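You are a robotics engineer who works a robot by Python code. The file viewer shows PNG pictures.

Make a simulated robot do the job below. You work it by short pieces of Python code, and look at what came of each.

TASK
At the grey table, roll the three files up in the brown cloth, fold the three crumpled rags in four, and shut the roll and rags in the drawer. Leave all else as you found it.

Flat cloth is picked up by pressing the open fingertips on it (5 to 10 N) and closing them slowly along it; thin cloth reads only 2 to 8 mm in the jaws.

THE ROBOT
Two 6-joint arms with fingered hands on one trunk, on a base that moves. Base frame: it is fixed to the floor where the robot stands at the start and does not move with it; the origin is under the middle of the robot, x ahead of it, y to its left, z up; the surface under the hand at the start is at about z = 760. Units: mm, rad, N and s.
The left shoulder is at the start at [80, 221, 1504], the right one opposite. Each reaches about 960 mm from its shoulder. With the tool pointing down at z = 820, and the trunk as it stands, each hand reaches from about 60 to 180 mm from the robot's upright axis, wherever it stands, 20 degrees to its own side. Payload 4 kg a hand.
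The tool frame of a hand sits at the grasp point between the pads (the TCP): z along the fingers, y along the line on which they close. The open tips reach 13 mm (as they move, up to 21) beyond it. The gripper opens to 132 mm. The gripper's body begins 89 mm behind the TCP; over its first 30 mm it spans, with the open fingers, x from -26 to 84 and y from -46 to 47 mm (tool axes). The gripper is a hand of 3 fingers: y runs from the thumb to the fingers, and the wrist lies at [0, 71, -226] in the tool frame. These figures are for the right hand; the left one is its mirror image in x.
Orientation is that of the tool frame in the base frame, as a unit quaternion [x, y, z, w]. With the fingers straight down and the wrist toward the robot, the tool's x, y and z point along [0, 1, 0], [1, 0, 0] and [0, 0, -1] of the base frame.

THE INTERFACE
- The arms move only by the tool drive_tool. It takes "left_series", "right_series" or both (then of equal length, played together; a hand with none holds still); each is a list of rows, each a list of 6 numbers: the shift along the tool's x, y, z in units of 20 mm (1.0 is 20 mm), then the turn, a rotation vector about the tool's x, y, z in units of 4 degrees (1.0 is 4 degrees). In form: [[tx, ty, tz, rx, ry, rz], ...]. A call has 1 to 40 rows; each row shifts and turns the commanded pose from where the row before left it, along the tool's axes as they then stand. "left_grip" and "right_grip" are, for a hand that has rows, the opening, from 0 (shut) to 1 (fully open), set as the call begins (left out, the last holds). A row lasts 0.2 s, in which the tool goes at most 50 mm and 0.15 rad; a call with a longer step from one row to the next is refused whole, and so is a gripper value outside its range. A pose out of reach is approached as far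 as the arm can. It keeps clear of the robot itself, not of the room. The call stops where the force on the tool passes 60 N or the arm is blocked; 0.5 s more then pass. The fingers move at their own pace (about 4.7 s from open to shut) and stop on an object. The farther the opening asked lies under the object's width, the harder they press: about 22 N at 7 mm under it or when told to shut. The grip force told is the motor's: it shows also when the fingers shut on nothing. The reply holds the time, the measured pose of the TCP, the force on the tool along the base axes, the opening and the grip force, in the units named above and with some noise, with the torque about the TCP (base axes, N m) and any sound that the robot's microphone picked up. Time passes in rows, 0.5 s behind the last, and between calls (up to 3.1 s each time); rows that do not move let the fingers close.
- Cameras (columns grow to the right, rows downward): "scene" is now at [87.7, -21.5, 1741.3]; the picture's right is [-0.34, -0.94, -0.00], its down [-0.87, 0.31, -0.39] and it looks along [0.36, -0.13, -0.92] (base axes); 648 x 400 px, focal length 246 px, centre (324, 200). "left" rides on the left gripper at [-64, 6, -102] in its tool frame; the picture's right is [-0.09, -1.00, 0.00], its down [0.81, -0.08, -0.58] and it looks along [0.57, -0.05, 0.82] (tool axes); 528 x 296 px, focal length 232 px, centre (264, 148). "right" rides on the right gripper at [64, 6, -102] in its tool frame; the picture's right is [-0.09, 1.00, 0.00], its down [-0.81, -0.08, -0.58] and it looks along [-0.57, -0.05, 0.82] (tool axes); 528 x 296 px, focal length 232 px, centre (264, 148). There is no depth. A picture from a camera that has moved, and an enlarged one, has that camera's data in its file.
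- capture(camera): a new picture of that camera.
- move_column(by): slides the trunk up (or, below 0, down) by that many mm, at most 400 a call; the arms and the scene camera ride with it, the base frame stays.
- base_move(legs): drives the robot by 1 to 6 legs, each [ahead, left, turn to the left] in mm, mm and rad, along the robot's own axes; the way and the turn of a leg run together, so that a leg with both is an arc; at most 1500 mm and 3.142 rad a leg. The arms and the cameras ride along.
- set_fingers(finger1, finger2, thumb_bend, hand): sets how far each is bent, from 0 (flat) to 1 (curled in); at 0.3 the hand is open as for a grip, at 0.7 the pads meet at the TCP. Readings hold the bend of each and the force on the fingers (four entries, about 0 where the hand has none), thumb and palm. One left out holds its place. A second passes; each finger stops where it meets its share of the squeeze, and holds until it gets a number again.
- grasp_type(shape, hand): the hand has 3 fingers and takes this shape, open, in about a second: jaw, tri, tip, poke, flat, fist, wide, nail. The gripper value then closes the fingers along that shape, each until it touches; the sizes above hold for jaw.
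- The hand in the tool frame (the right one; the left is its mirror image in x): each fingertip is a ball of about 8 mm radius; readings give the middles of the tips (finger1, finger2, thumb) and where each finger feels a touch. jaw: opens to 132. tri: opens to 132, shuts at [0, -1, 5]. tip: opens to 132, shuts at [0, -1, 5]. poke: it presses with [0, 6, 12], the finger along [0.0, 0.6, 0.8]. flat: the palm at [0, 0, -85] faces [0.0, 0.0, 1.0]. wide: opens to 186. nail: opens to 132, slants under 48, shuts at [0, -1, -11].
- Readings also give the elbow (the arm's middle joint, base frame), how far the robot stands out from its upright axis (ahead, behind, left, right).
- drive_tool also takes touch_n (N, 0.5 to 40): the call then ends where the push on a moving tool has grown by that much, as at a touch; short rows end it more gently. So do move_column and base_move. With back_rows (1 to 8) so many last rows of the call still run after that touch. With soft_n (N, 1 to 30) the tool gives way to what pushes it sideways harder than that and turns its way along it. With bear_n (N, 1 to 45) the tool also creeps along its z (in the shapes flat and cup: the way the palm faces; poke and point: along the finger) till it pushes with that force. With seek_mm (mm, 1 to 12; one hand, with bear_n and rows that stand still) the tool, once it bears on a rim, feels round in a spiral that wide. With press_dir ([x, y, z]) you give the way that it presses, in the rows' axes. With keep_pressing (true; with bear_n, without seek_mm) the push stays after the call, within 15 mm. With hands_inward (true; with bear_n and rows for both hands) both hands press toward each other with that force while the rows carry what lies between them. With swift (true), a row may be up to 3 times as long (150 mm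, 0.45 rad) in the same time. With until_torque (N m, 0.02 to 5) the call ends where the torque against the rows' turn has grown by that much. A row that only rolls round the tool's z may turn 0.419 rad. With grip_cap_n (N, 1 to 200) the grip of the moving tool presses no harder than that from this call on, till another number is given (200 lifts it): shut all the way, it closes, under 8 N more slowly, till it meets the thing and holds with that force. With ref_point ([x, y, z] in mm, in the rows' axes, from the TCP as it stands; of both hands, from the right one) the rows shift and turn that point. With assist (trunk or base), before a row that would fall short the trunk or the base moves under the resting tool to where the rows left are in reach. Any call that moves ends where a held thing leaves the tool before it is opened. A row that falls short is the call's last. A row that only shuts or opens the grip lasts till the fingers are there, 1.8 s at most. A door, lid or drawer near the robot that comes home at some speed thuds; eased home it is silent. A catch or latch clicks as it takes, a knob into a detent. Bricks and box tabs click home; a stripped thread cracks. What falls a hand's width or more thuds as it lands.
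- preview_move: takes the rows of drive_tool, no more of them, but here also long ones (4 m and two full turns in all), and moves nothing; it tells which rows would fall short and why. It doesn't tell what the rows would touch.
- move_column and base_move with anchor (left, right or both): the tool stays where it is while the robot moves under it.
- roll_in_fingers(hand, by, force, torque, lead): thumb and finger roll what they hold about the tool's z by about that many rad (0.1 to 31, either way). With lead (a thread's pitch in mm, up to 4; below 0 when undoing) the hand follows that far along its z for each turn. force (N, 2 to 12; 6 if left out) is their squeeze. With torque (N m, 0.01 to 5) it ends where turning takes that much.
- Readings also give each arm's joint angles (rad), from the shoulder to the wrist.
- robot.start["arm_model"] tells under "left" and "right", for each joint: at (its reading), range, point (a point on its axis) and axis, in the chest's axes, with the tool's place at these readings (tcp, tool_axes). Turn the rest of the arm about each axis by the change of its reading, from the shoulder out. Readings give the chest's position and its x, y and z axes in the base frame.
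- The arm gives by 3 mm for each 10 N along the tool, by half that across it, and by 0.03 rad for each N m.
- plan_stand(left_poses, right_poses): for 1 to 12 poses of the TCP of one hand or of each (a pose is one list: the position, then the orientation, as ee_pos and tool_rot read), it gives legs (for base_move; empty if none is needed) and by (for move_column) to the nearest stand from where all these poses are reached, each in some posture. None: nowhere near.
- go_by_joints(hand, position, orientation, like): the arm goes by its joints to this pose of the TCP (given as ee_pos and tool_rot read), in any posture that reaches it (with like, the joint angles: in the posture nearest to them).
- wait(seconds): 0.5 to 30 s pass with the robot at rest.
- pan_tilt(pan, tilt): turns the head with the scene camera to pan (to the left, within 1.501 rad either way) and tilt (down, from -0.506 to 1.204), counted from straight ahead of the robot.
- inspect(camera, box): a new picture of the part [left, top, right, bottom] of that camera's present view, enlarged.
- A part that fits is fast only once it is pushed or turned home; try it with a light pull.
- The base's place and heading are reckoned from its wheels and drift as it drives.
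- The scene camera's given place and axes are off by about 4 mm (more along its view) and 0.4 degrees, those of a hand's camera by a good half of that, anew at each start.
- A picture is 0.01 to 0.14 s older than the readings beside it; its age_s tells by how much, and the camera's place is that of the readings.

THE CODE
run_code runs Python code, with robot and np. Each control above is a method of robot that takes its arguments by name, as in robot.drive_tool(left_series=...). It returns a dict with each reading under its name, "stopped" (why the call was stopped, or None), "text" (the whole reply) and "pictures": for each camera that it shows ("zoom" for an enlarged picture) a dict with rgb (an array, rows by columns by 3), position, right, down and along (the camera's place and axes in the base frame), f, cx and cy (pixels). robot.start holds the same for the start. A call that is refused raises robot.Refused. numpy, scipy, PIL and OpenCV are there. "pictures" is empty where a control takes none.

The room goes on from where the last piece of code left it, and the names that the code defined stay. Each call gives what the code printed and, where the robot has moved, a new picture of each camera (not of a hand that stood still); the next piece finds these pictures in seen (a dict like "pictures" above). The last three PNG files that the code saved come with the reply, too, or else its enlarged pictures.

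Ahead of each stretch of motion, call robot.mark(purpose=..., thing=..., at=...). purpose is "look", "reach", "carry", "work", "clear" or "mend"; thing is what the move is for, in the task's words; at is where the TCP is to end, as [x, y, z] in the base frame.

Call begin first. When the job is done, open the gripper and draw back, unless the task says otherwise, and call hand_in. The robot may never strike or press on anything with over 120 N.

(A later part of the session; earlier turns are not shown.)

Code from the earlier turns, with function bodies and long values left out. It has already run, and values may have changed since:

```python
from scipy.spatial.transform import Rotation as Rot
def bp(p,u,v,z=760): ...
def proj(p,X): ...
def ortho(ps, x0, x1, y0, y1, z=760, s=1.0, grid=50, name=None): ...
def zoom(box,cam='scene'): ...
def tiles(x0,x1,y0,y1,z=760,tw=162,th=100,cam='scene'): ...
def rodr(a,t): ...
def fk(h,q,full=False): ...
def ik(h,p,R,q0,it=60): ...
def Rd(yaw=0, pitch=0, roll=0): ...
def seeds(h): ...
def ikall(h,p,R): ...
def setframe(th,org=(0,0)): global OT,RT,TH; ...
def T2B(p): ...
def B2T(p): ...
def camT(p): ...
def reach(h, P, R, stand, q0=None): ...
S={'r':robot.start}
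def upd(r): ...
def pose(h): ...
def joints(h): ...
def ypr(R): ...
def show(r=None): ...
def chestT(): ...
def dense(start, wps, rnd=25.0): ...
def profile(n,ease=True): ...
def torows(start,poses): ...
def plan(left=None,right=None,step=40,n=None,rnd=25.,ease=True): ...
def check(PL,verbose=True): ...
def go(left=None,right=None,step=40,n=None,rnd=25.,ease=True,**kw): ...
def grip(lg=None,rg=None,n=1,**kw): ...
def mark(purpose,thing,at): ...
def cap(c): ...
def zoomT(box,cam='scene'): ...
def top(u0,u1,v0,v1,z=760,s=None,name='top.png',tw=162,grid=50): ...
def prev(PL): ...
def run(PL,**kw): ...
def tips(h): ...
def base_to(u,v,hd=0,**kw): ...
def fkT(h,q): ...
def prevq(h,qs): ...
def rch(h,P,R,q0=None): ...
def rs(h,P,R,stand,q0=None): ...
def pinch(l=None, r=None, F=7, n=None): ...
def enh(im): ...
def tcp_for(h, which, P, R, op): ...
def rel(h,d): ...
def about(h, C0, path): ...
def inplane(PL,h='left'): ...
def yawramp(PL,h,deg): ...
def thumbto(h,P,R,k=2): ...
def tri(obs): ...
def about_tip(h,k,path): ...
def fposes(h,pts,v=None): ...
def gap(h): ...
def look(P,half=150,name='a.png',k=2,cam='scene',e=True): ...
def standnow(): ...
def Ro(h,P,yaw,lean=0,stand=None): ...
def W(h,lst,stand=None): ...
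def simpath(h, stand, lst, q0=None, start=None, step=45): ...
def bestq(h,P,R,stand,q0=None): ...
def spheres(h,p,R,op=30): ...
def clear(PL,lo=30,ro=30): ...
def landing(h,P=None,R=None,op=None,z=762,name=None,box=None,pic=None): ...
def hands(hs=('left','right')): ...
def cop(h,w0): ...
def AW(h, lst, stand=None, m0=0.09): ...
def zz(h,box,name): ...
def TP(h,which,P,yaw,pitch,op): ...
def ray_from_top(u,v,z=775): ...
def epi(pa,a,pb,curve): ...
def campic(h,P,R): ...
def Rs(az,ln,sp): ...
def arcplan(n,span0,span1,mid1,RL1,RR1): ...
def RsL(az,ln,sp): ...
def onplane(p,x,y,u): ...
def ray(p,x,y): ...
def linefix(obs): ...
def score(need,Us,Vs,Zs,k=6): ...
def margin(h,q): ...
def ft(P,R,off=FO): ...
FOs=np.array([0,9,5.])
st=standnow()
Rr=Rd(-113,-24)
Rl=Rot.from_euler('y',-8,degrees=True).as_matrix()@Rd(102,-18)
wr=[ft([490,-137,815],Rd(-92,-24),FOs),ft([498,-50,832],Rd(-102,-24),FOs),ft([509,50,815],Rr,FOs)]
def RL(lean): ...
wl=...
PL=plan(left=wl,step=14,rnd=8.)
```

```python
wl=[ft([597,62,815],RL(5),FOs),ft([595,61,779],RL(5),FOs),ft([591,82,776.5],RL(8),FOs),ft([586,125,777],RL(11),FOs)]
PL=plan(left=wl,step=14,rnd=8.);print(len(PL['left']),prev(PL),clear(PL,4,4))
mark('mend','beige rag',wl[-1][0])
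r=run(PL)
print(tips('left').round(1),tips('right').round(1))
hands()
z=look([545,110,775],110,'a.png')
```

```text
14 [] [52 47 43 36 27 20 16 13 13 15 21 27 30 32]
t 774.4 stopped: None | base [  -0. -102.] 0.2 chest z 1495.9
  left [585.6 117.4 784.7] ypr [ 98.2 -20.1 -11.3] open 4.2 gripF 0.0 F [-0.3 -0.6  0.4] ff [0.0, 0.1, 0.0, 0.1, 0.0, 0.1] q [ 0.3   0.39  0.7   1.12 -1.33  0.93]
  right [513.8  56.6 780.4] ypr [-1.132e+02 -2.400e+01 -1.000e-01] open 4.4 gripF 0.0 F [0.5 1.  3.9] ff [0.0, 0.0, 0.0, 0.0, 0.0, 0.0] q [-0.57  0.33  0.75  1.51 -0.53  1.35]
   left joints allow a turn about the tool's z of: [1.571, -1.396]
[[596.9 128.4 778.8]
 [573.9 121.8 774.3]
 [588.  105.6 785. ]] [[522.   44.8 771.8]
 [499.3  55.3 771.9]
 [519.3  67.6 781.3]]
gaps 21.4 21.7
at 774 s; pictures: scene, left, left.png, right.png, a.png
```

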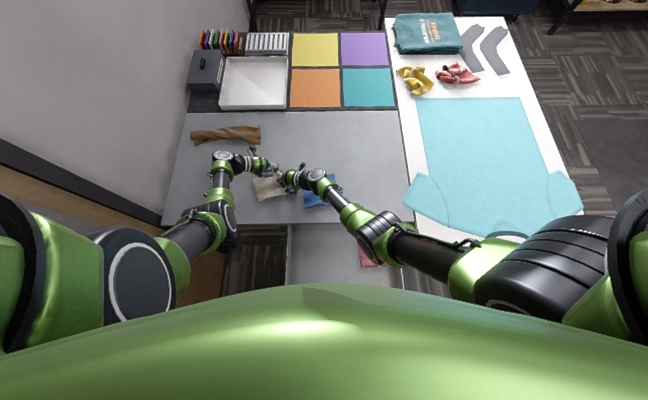

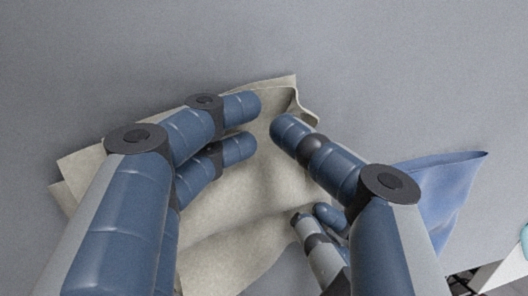

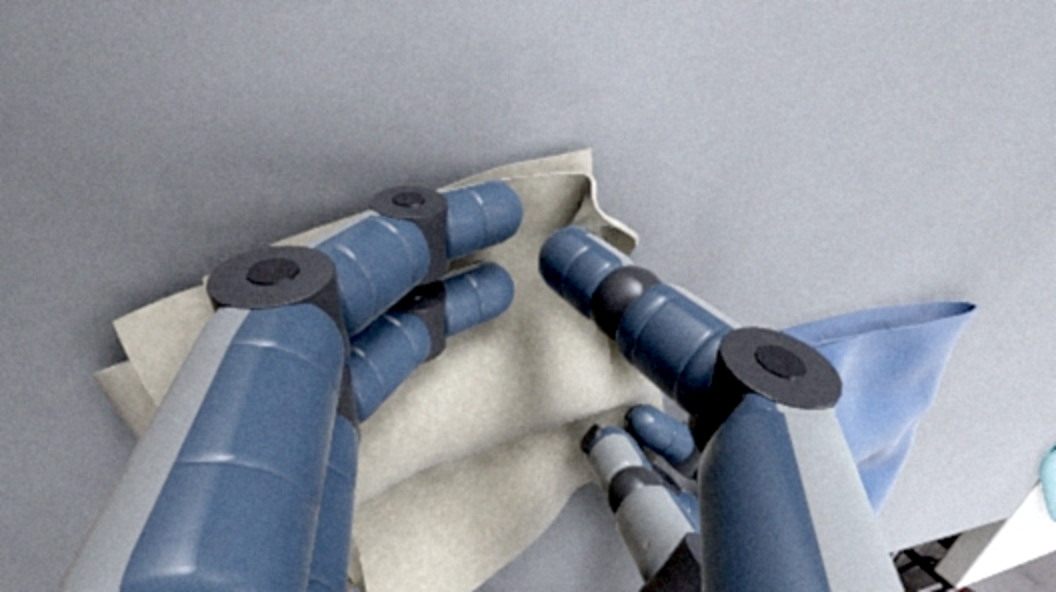

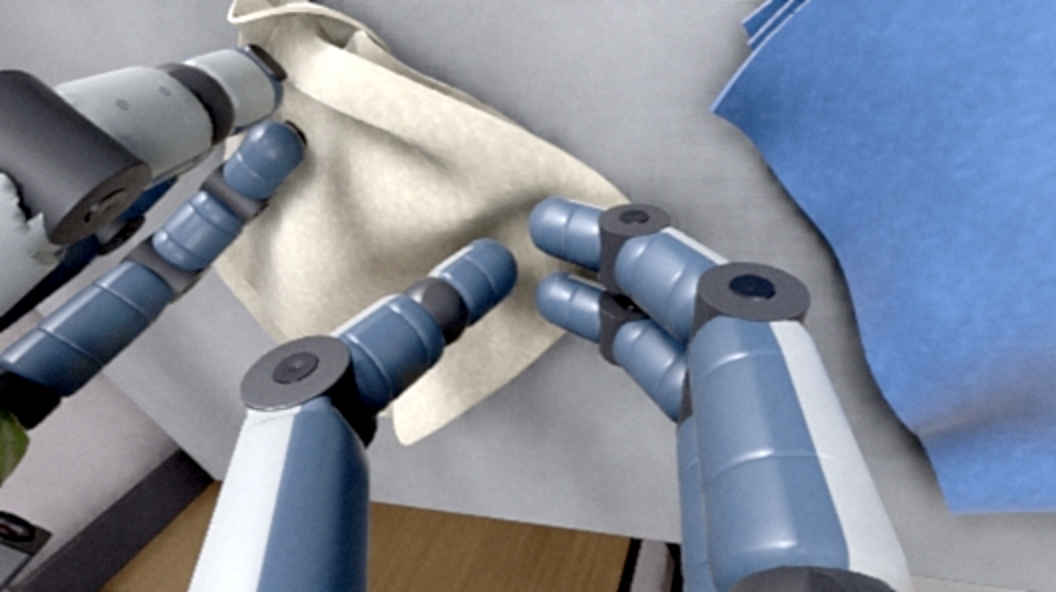

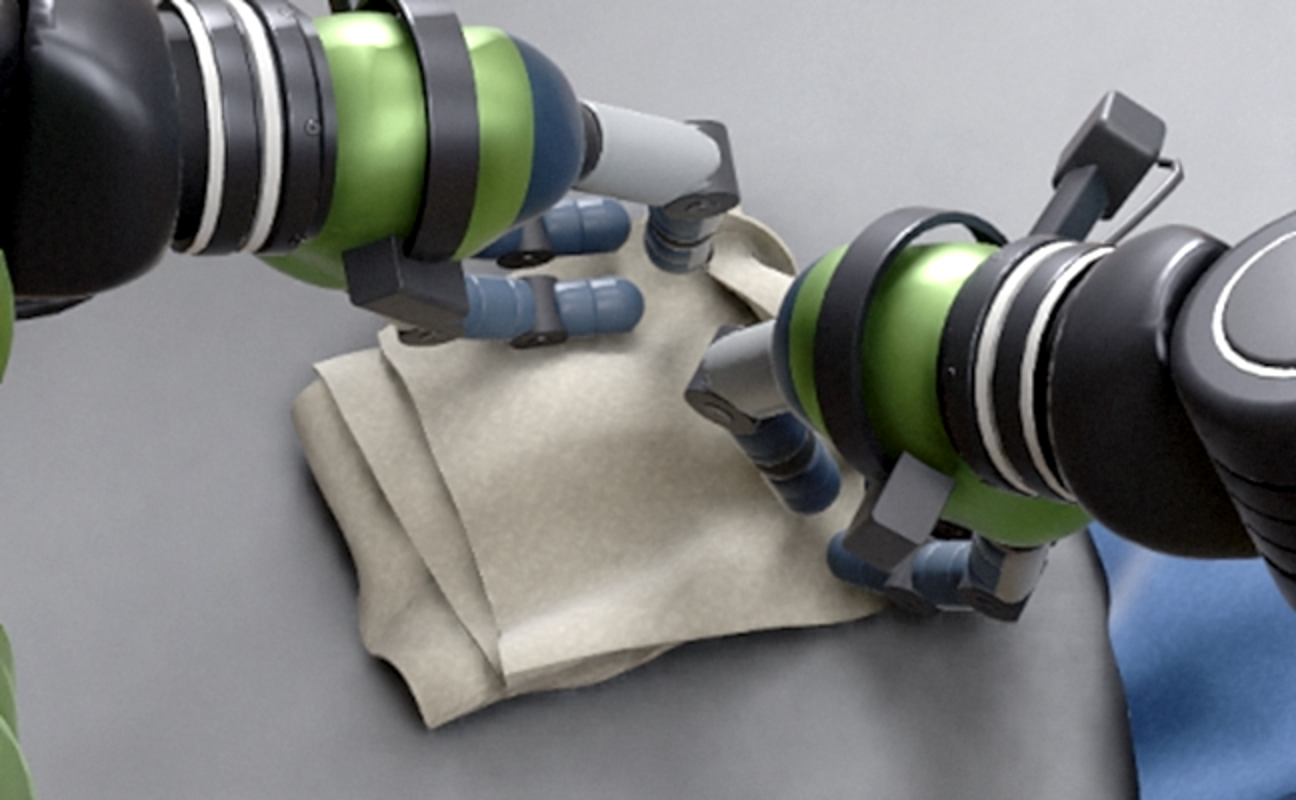

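```python
wl=[ft([585,128,815],RL(10),FOs),(np.array([520,170,850.]),Rd(70,0)),(np.array([440,205,850.]),Rd(28,20))]
wr=[ft([510,48,815],Rr,FOs),(np.array([480,-50,835.]),Rd(-60,-3)),(np.array([455,-110,828.]),Rd(8,14))]
PL=plan(left=wl,right=wr,step=42);print(len(PL['left']),prev(PL),clear(PL,4,4))
mark('reach','blue rag',wr[-1][0])
r=run(PL)
hands()
top(380,660,-200,260,z=772,name='top.png',tw=81)
```

```text
21 [] [ 34  38  46  54  64  75  86  99 113 126 125 124 123 120 117 117 118 121
 126 131 134]
t 779.3 stopped: None | base [  -0. -102.] 0.2 chest z 1495.8
  left [440.1 205.3 850.8] ypr [28.  20.   0.1] open 3.6 gripF 0.1 F [-1. -1. -2.] ff [0.0, 0.1, 0.0, 0.1, 0.1, 0.0] q [ 0.24 -0.05  1.64  0.09 -1.93  0.27]
  right [ 455.4 -111.2  827.7] ypr [ 8.2 14.  -0.1] open 4.0 gripF 0.0 F [3.4 3.8 2.7] ff [0.0, 0.0, 0.1, 0.1, 0.0, 0.1] q [-0.51  0.19  1.29  0.16 -1.9   0.39]
   left joints allow a turn about the tool's z of: [3.316, -2.618] | right joints allow a turn about the tool's z of: [2.618, -3.491]
gaps 20.6 21.7
at 779 s; pictures: scene, right, left, left.png, right.png, top.png
```

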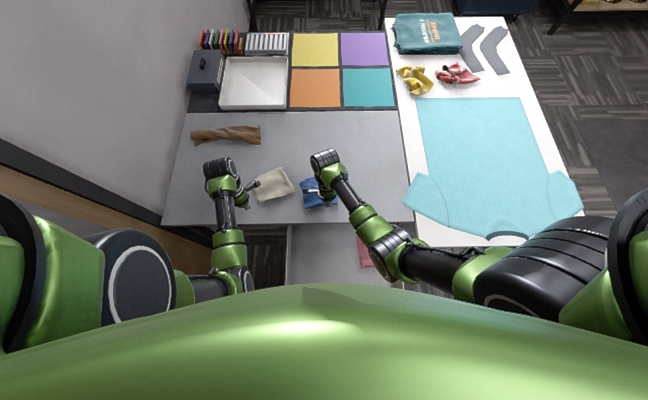

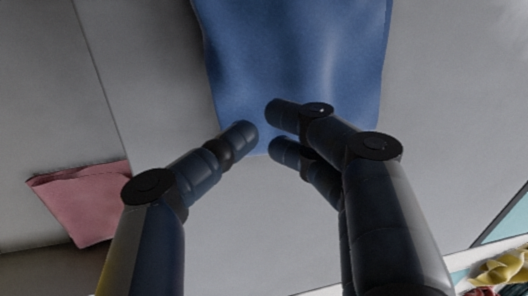

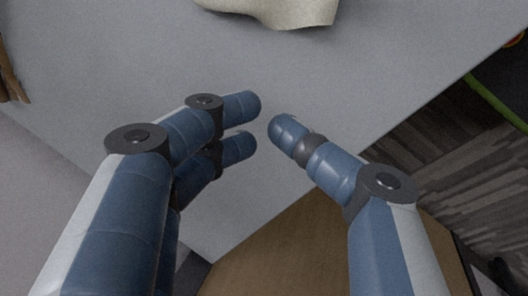

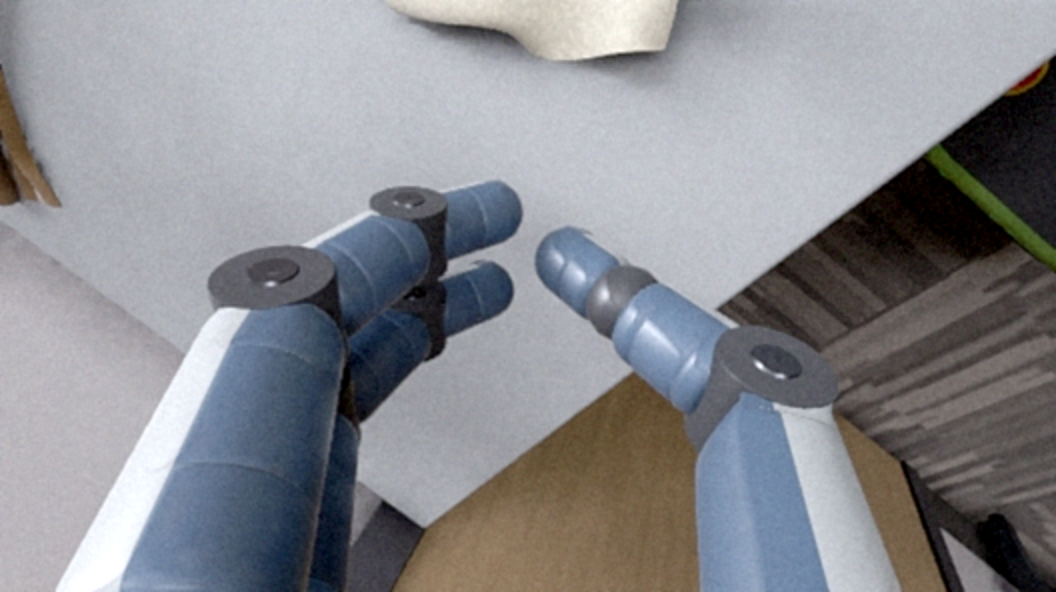

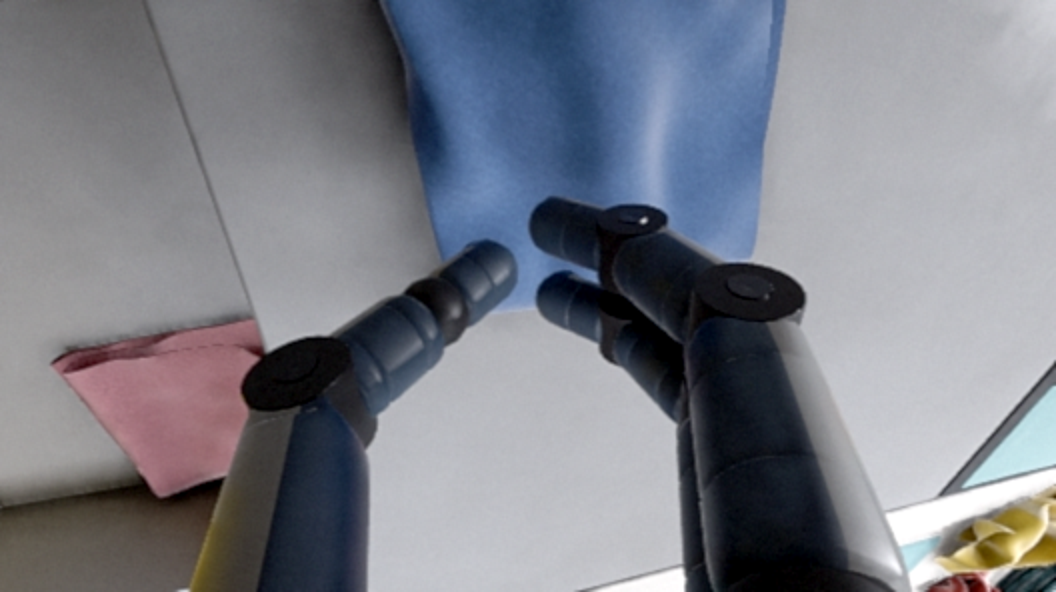

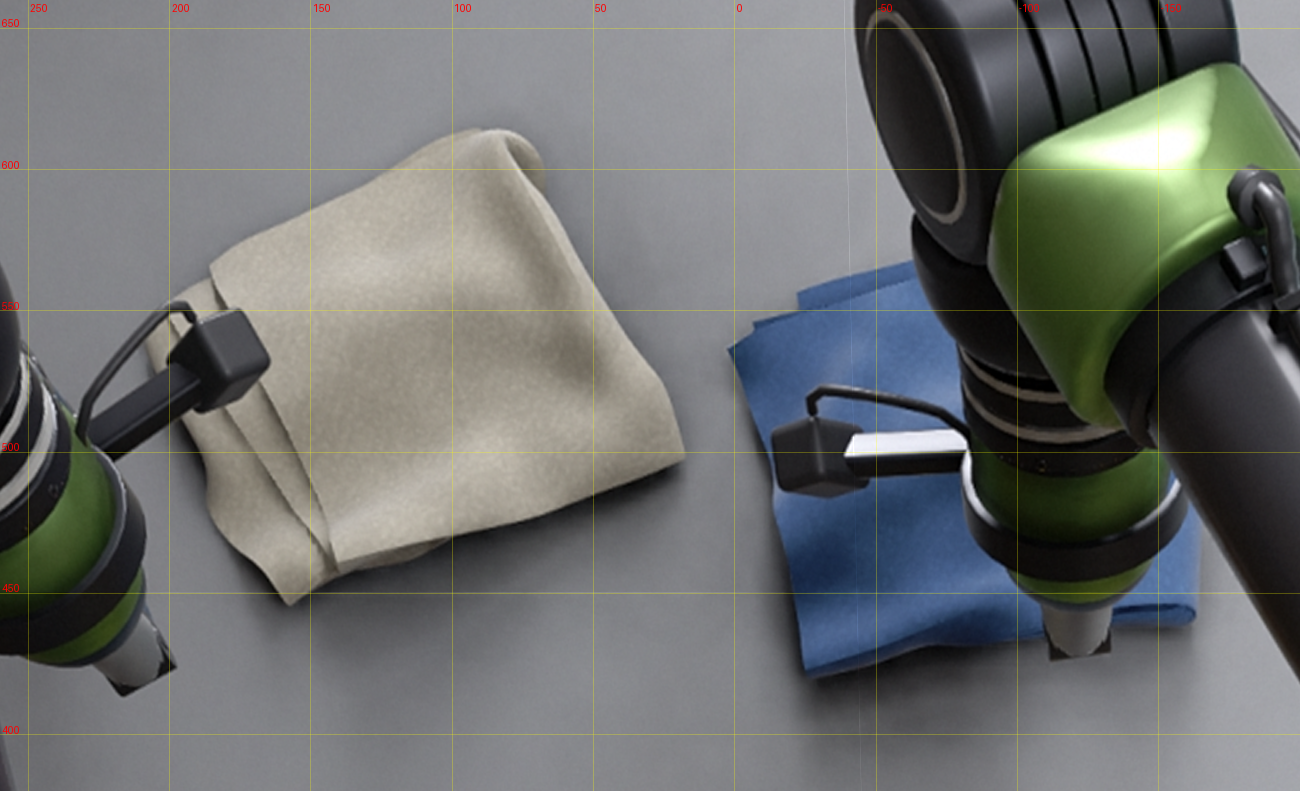

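```python
r=upd(robot.set_fingers(finger1=0.66,finger2=0.66,thumb_bend=0.25,hand='right'))
R=Rd(8,-1)
r=go(right=[ft([476,-92,803],Rd(8,5)),ft([477,-91,786],R)],step=25)
r=go(right=[ft([477,-91,766],R)],step=3,ease=False,touch_n=4)
print(tips('right').round(1))
hands(['right'])
```

```text
t 782.5 stopped: None | base [  -0. -102.] 0.2 chest z 1495.9
  left [439.5 205.3 850.9] ypr [28.  20.   0.1] open 3.6 gripF 0.1 F [-1.7 -1.6 -2.4] ff [0.0, 0.1, 0.0, 0.1, 0.0, 0.0] q [ 0.24 -0.06  1.65  0.09 -1.93  0.27]
  right [462.3 -92.7 791.3] ypr [ 8.2 -0.8  0.2] open 80.8 gripF 0.0 F [2.7 4.9 1.8] ff [0.0, 0.1, 0.1, 0.0, 0.0, 0.0] q [-0.49  0.51  0.65  0.24 -1.84  0.33]
   right joints allow a turn about the tool's z of: [2.618, -3.316]
t 784.4 stopped: stopped in row 7 (right hand): the force on the tool changed by as much as was asked; the commanded pose now lies on the row's line, as far along as the tool got | base [  -0. -102.] 0.2 chest z 1495.8
  left [439.3 205.2 850.8] ypr [28.  20.   0.1] open 3.6 gripF 0.0 F [-1.2 -1.5 -2.3] ff [0.0, 0.0, 0.0, 0.0, 0.0, 0.0] q [ 0.24 -0.06  1.65  0.09 -1.93  0.27]
  right [463.4 -92.2 778.5] ypr [ 8.2 -0.7  0.1] open 79.6 gripF 0.0 F [-0.1  0.2  2.2] ff [0.0, 0.0, 0.0, 0.0, 0.0, 0.0] q [-0.49  0.56  0.51  0.23 -1.75  0.31]
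   right joints allow a turn about the tool's z of: [2.618, -3.316] | stopped in row 7 (right hand): the force on the tool changed by as much as was asked; the commanded pose now lies on the row's line, as far along as the tool got
[[ 476.   -78.4  774.1]
 [ 478.5 -101.9  773.2]
 [ 384.3 -102.9  777.5]]
gaps 20.6 93.9
at 784 s; pictures: scene, right, right.png
```

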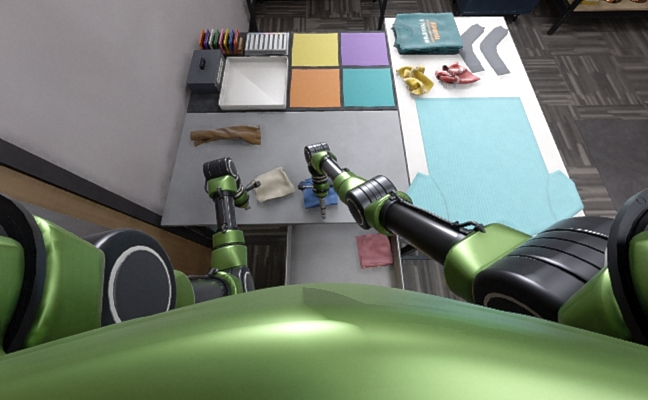

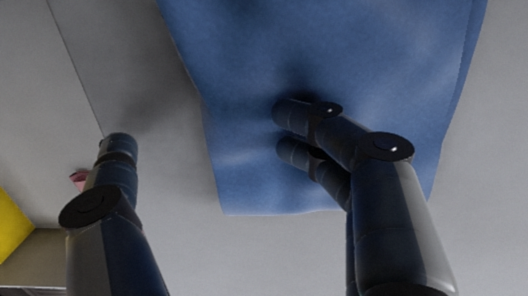

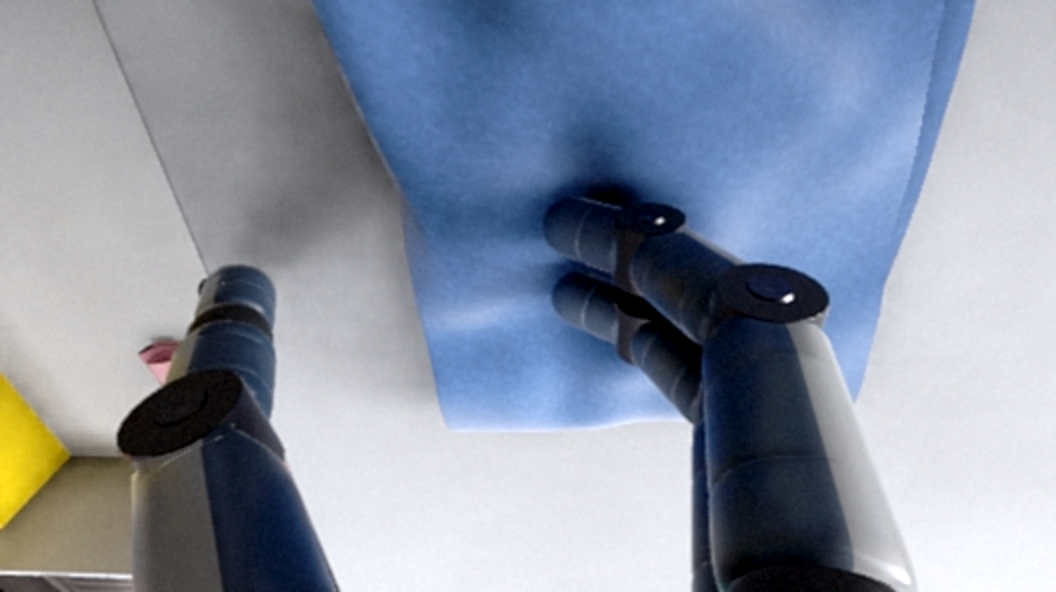

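```python
z=772.3
way=[ft([462,-112,z],Rd(6,-1)),ft([444,-136,z],Rd(4,0)),ft([408,-162,z],Rd(1,24)),ft([366.5,-172,z-0.4],Rd(0,50))]
PL=plan(right=way,step=17);print(len(PL['right']),prev(PL))
print([tuple((P+R@[0,-80.5,1.5]).round(0)[[0,2]]) for P,R in PL['right'][:9]])
mark('carry','blue rag',way[-1][0])
r=run(PL)
print(tips('right').round(1))
hands(['right'])
z=look([400,-160,765],160,'a.png')
```

```text
23 []
[(np.float64(380.0), np.float64(778.0)), (np.float64(372.0), np.float64(778.0)), (np.float64(362.0), np.float64(777.0)), (np.float64(353.0), np.float64(775.0)), (np.float64(347.0), np.float64(772.0)), (np.float64(342.0), np.float64(768.0)), (np.float64(338.0), np.float64(763.0)), (np.float64(334.0), np.float64(759.0)), (np.float64(331.0), np.float64(754.0))]
t 789.4 stopped: None | base [  -0. -102.] 0.2 chest z 1495.9
  left [439.2 204.7 851. ] ypr [28.  20.   0.1] open 3.6 gripF 0.1 F [-1.4 -1.1 -2.2] ff [0.0, 0.0, 0.0, 0.0, 0.0, 0.0] q [ 0.23 -0.05  1.64  0.09 -1.93  0.27]
  right [ 351.5 -172.6  764.4] ypr [ 0.1 49.7 -0.3] open 82.3 gripF 0.0 F [ 0.8 -0.9  2.5] ff [0.1, 0.0, 0.1, 0.0, 0.0, 0.0] q [-0.82 -0.34  1.52 -0.14 -1.07  0.88]
   right joints allow a turn about the tool's z of: [1.222, -4.363]
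[[ 366.5 -160.6  773. ]
 [ 365.3 -184.6  773. ]
 [ 301.4 -172.1  702.1]]
gaps 20.6 95.8
at 789 s; pictures: scene, right, right.png, a.png
```

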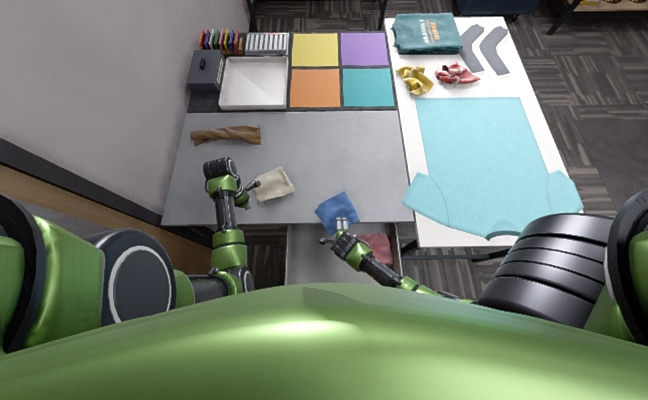

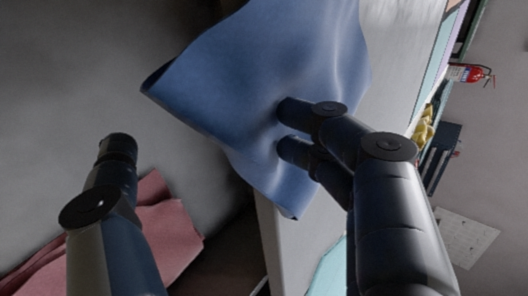

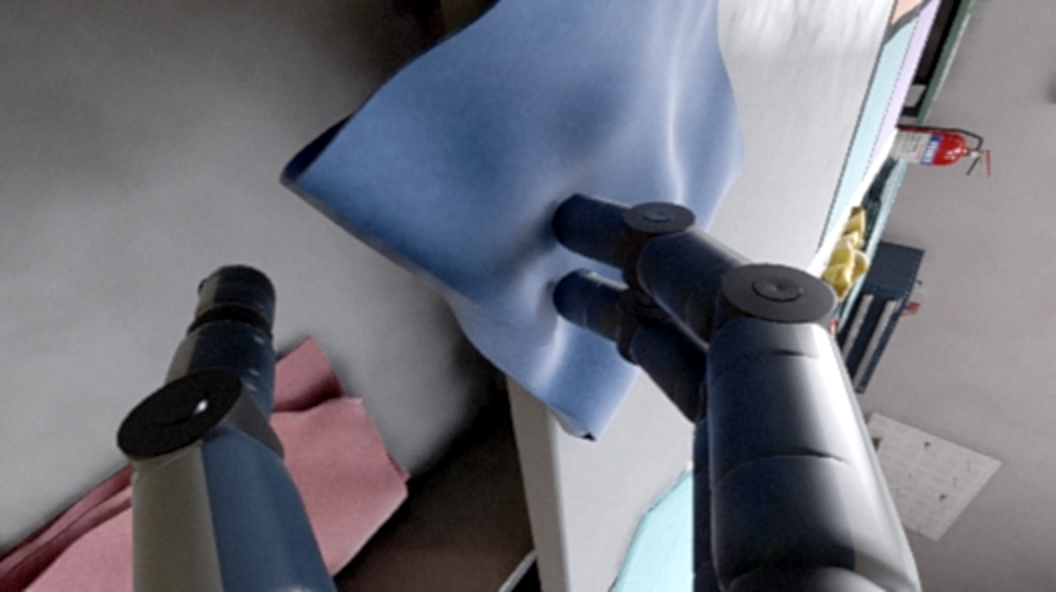

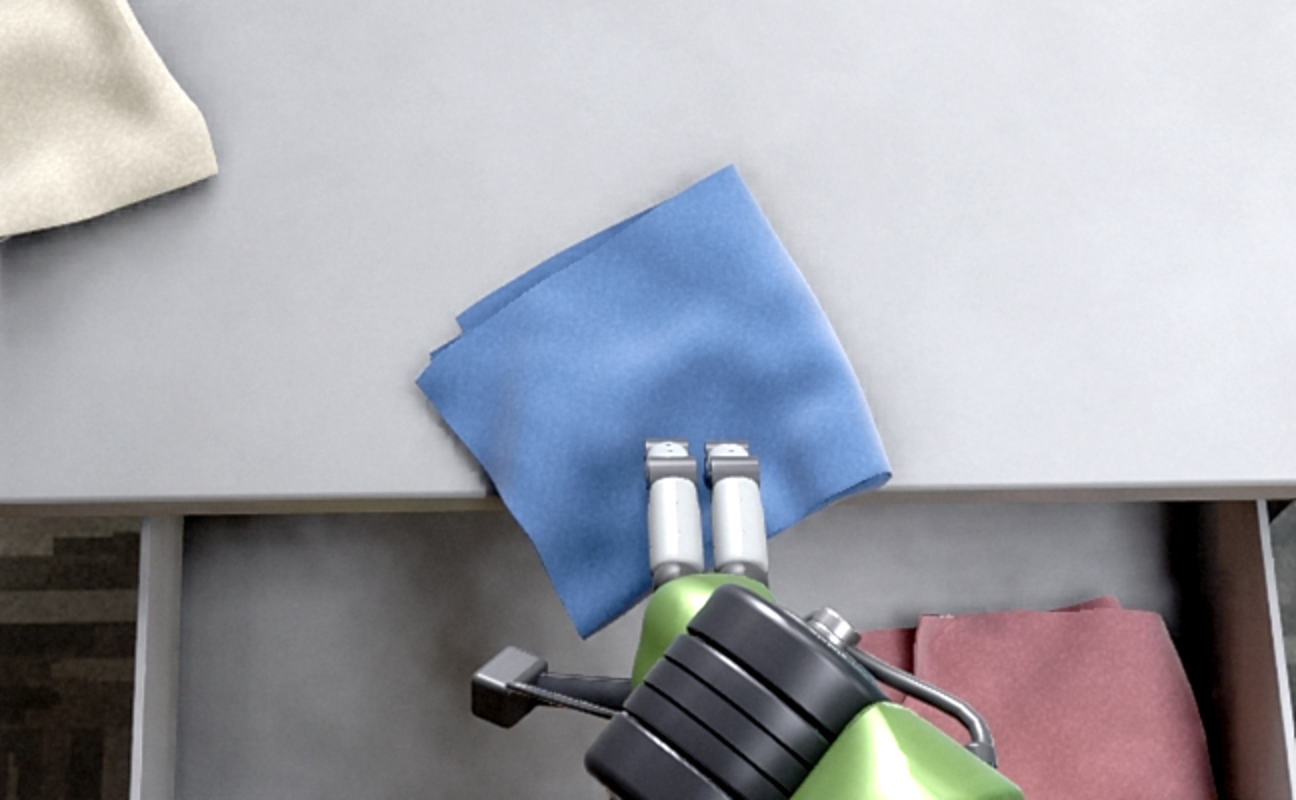

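```python
mark('reach','blue rag',pose('right')[0])
r=upd(robot.set_fingers(thumb_bend=0.8,hand='right'));show();print(r['right_fingertips'],r['right_bend'])
hands(['right'])
way=[(np.array([338,-174,777.]),Rd(-12,52)),(np.array([305,-178,795.]),Rd(-24,54)),(np.array([270,-180,790.]),Rd(-27,54))]
PL=plan(right=way,step=18);print(len(PL['right']),prev(PL))
for P,R in ((np.array([322,-178,760.]),Rd(-27,55)),(np.array([262,-182,680.]),Rd(-27,42)),(np.array([248,-190,657.]),Rd(-27,32))):
    q,ok=reach('right',P,R,standnow(),joints('right'));print(ok,q.round(2))
```

```text
t 790.7 stopped: None | base [  -0. -102.] 0.2 chest z 1495.9
  left [439.1 204.7 851. ] ypr [28.  20.   0.1] open 3.6 gripF 0.0 F [-1.4 -0.9 -2.4] ff [0.0, 0.0, 0.0, 0.1, 0.0, 0.0] q [ 0.23 -0.05  1.64  0.09 -1.92  0.27]
  right [ 351.5 -172.5  764.5] ypr [ 0.2 49.6 -0.3] open 10.3 gripF 0.1 F [ 0.2 -0.8  3.5] ff [0.0, 0.1, 0.0, 0.0, 0.0, 0.0] q [-0.82 -0.34  1.52 -0.14 -1.07  0.88]
[[12.1, 17.1, 6.0], [-11.0, 16.3, 5.1], [-0.3, -5.9, 3.4]] [0.64, 0.65, 0.7]
gaps 20.6 22.6
12 []
True [-1.07 -0.24  1.39 -0.28 -1.15  1.66]
True [-1.1  -0.23  1.19 -0.04 -0.96  1.59]
True [-0.95 -0.23  1.16  0.17 -0.95  1.32]
at 791 s; pictures: scene, right, right.png
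```

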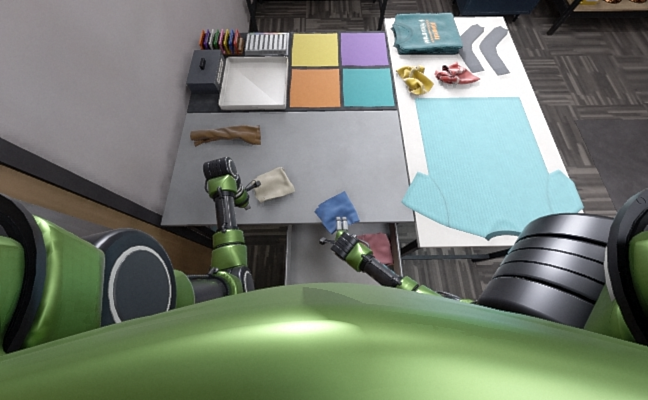

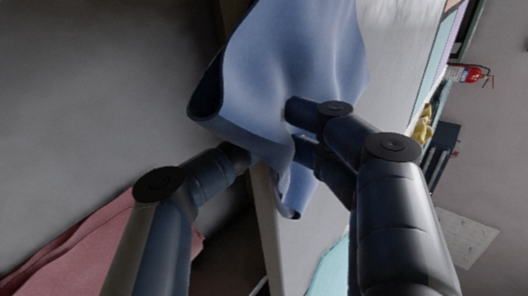

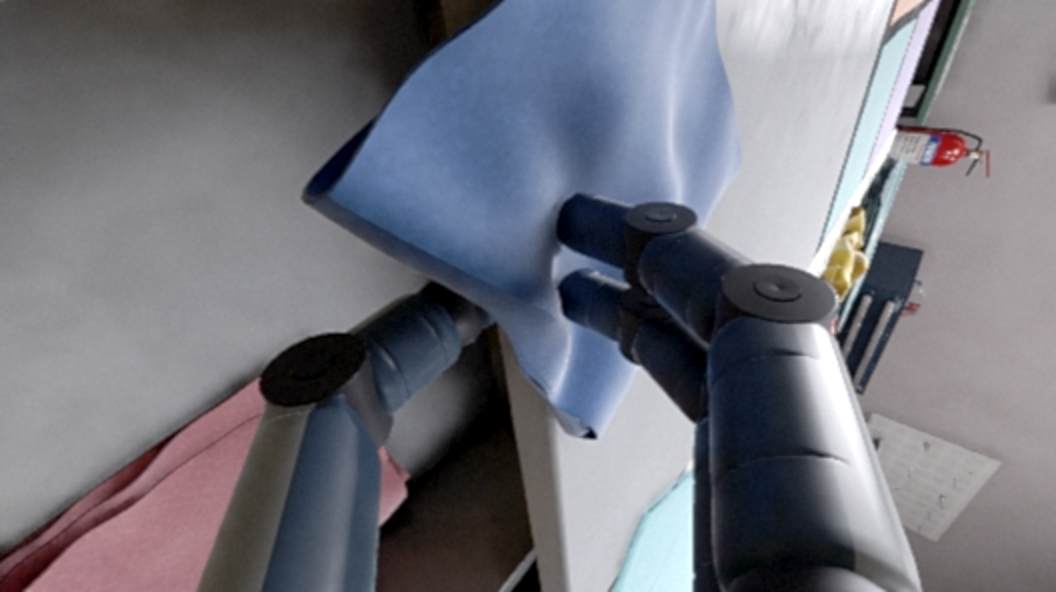

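```python
mark('carry','blue rag',way[-1][0])
r=run(PL,rg=0)
print(r['right_fingertips'])
hands(['right'])
z=look([300,-170,740],160,'a.png')
```

```text
t 794.6 stopped: None | base [  -0. -102.] 0.2 chest z 1495.8
  left [439.1 204.7 851. ] ypr [28.  20.   0.1] open 3.6 gripF 0.1 F [-1.3 -0.8 -1.9] ff [0.0, 0.0, 0.0, 0.0, 0.0, 0.1] q [ 0.23 -0.05  1.64  0.09 -1.93  0.27]
  right [ 269.6 -179.5  789.3] ypr [-27.3  53.9   0. ] open 6.9 gripF 21.5 F [-0.1 -2.9 -0.3] ff [0.0, 0.0, 0.1, 0.1, 0.0, 0.0] q [-1.27 -0.34  1.57 -0.25 -1.28  1.83]
   right joints allow a turn about the tool's z of: [0.873, -1.396]
[[12.4, 13.0, 4.3], [-11.0, 13.0, 4.1], [0.2, -0.7, -1.0]]
gaps 20.6 13.7
at 795 s; pictures: scene, right, right.png, a.png
```

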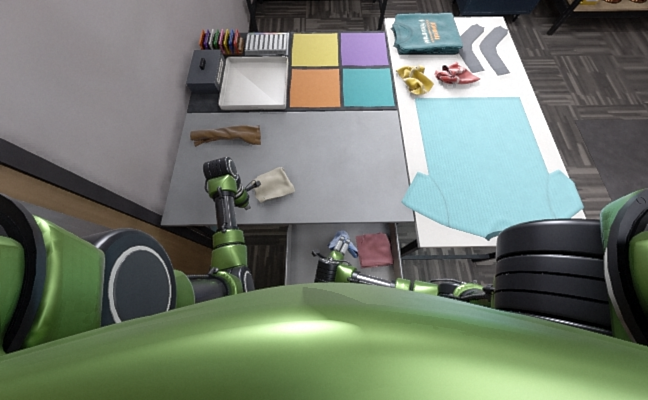

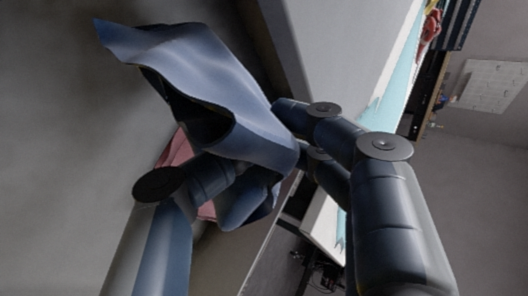

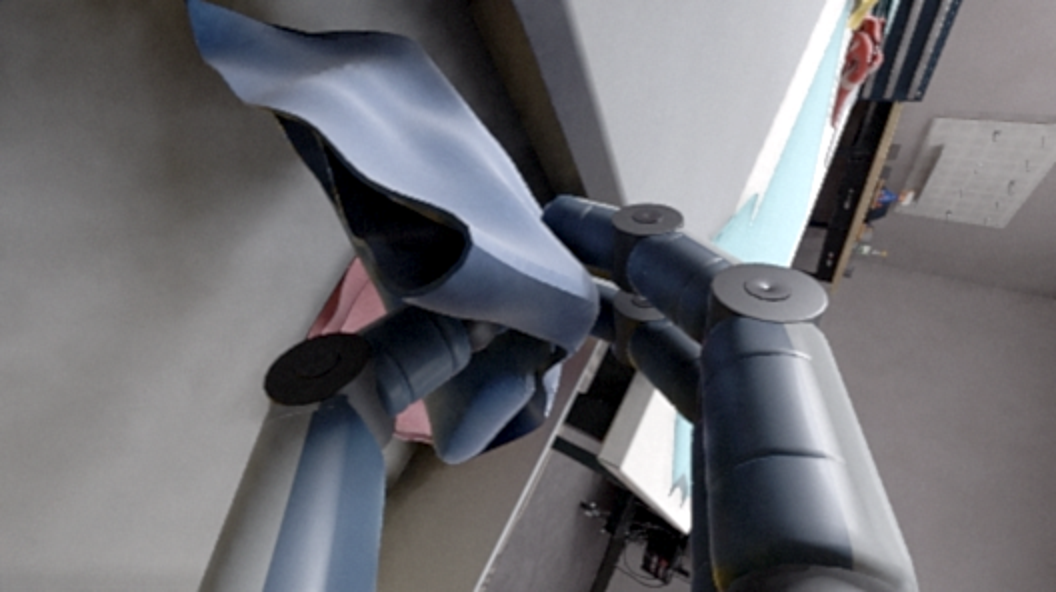

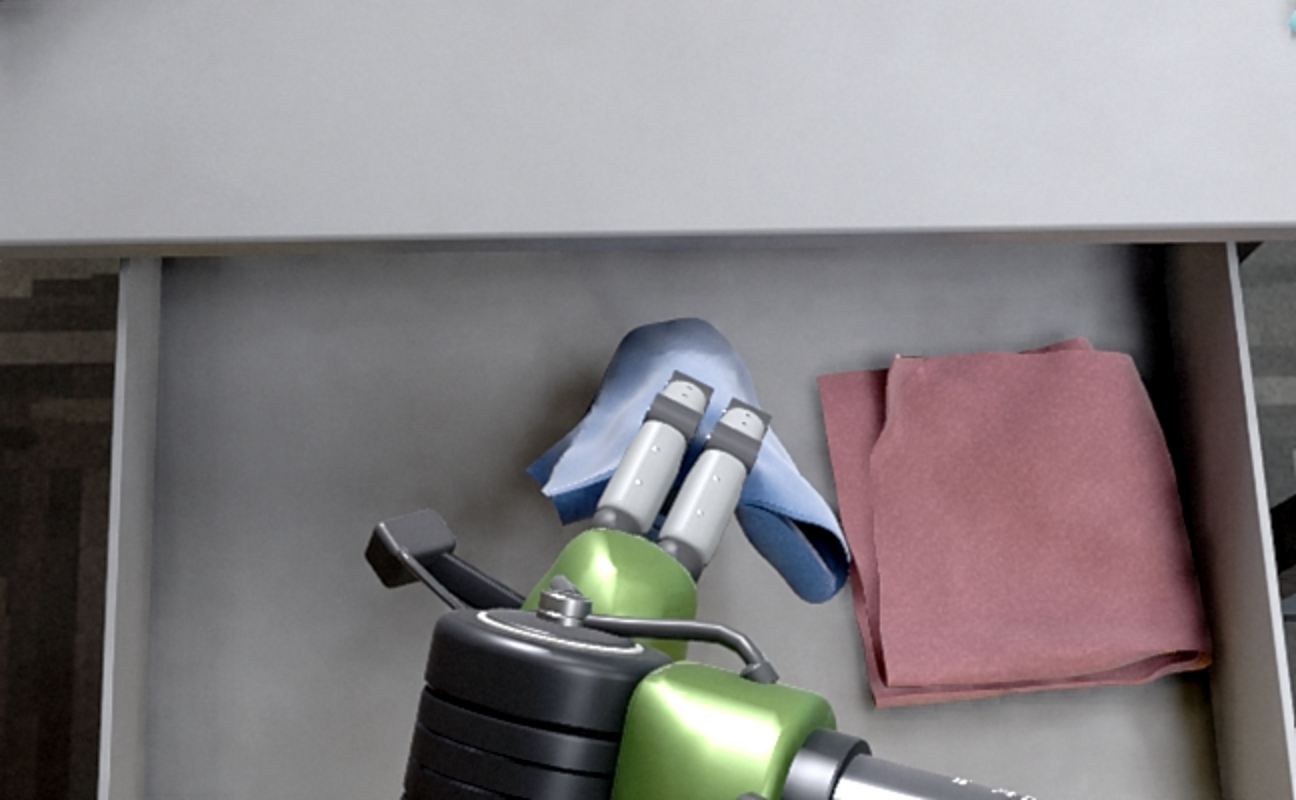

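```python
ph=S['right_pic']
for nm,a,b in(('far-left',(528,470),(190,5)),('top near-left',(543,490),(470,240)),('near-left low',(563,523),(410,297)),('right low',(818,602),(455,462)),('ridge',(680,320),(410,38))):
    print(nm,tri([(z,a[0]/2,a[1]/2),(ph,b[0]/2,b[1]/2)]))
zz('right',[80,0,340,150],'b.png');zz('right',[130,100,340,250],'c.png')
```

```text
far-left (array([ 285.9, -118.3,  691.3]), [2.1, 2.1])
top near-left (array([ 249.8, -124.4,  818.7]), [3.3, 3.3])
near-left low (array([ 240.7, -130.9,  809.6]), [2.0, 2.0])
right low (array([ 218.2, -226.6,  771. ]), [1.6, 1.6])
ridge (array([ 356.7, -181.9,  670.1]), [5.4, 5.4])
at 796 s; pictures: b.png, c.png
```

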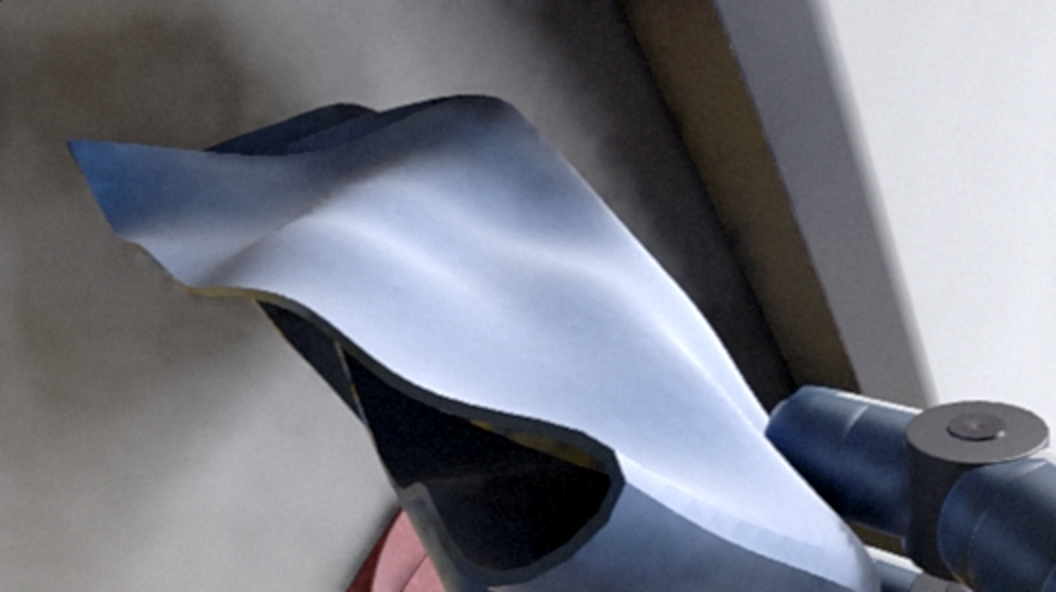

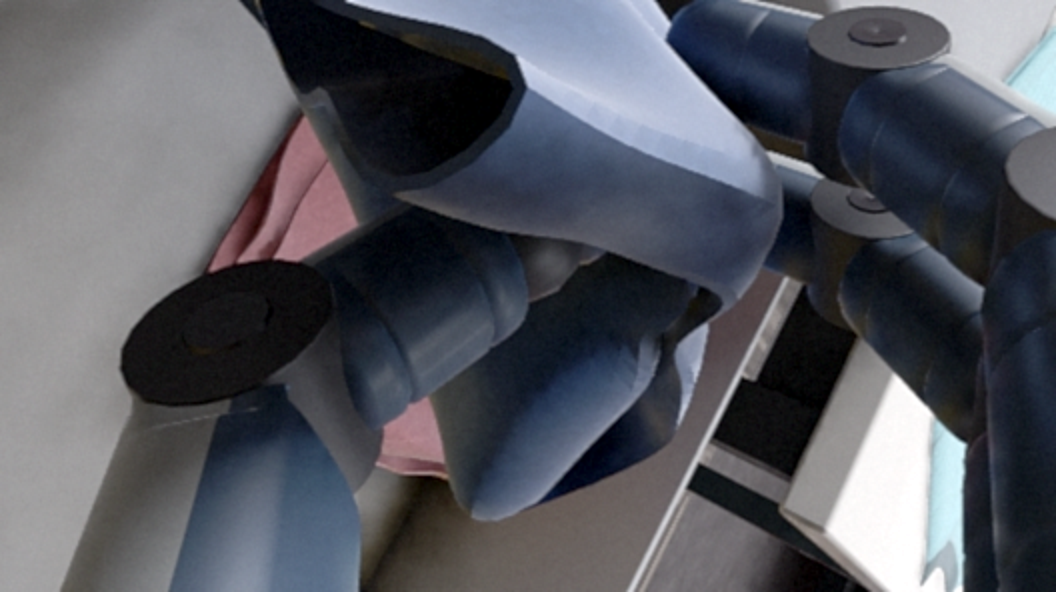

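```python
way=[(np.array([290,-172,765.]),Rd(-27,55)),(np.array([316,-170,738.]),Rd(-27,55)),(np.array([300,-174,712.]),Rd(-26,52)),(np.array([268,-181,682.]),Rd(-25,43))]
PL=plan(right=way,step=14,rnd=12.);print(len(PL['right']),prev(PL))
mark('carry','blue rag',[250,-188,657])
r=run(PL)
hands(['right'])
z=look([290,-180,640],160,'a.png')
```

```text
13 []
t 799.3 stopped: None | base [  -0. -102.] 0.2 chest z 1495.8
  left [439.1 204.8 850.9] ypr [28.  20.   0.1] open 3.6 gripF 0.0 F [-1.  -1.1 -1.8] ff [0.0, 0.1, 0.1, 0.0, 0.1, 0.1] q [ 0.23 -0.05  1.64  0.09 -1.92  0.27]
  right [ 268.3 -181.4  682. ] ypr [-25.3  43.2   0.2] open 6.9 gripF 22.1 F [ 0.6 -2.1 -0.2] ff [0.1, 0.1, 0.0, 0.0, 0.1, 0.0] q [-1.1  -0.23  1.19 -0.07 -0.96  1.58]
   right joints allow a turn about the tool's z of: [0.698, -1.745]
gaps 20.6 13.7
at 799 s; pictures: scene, right, right.png, a.png
```

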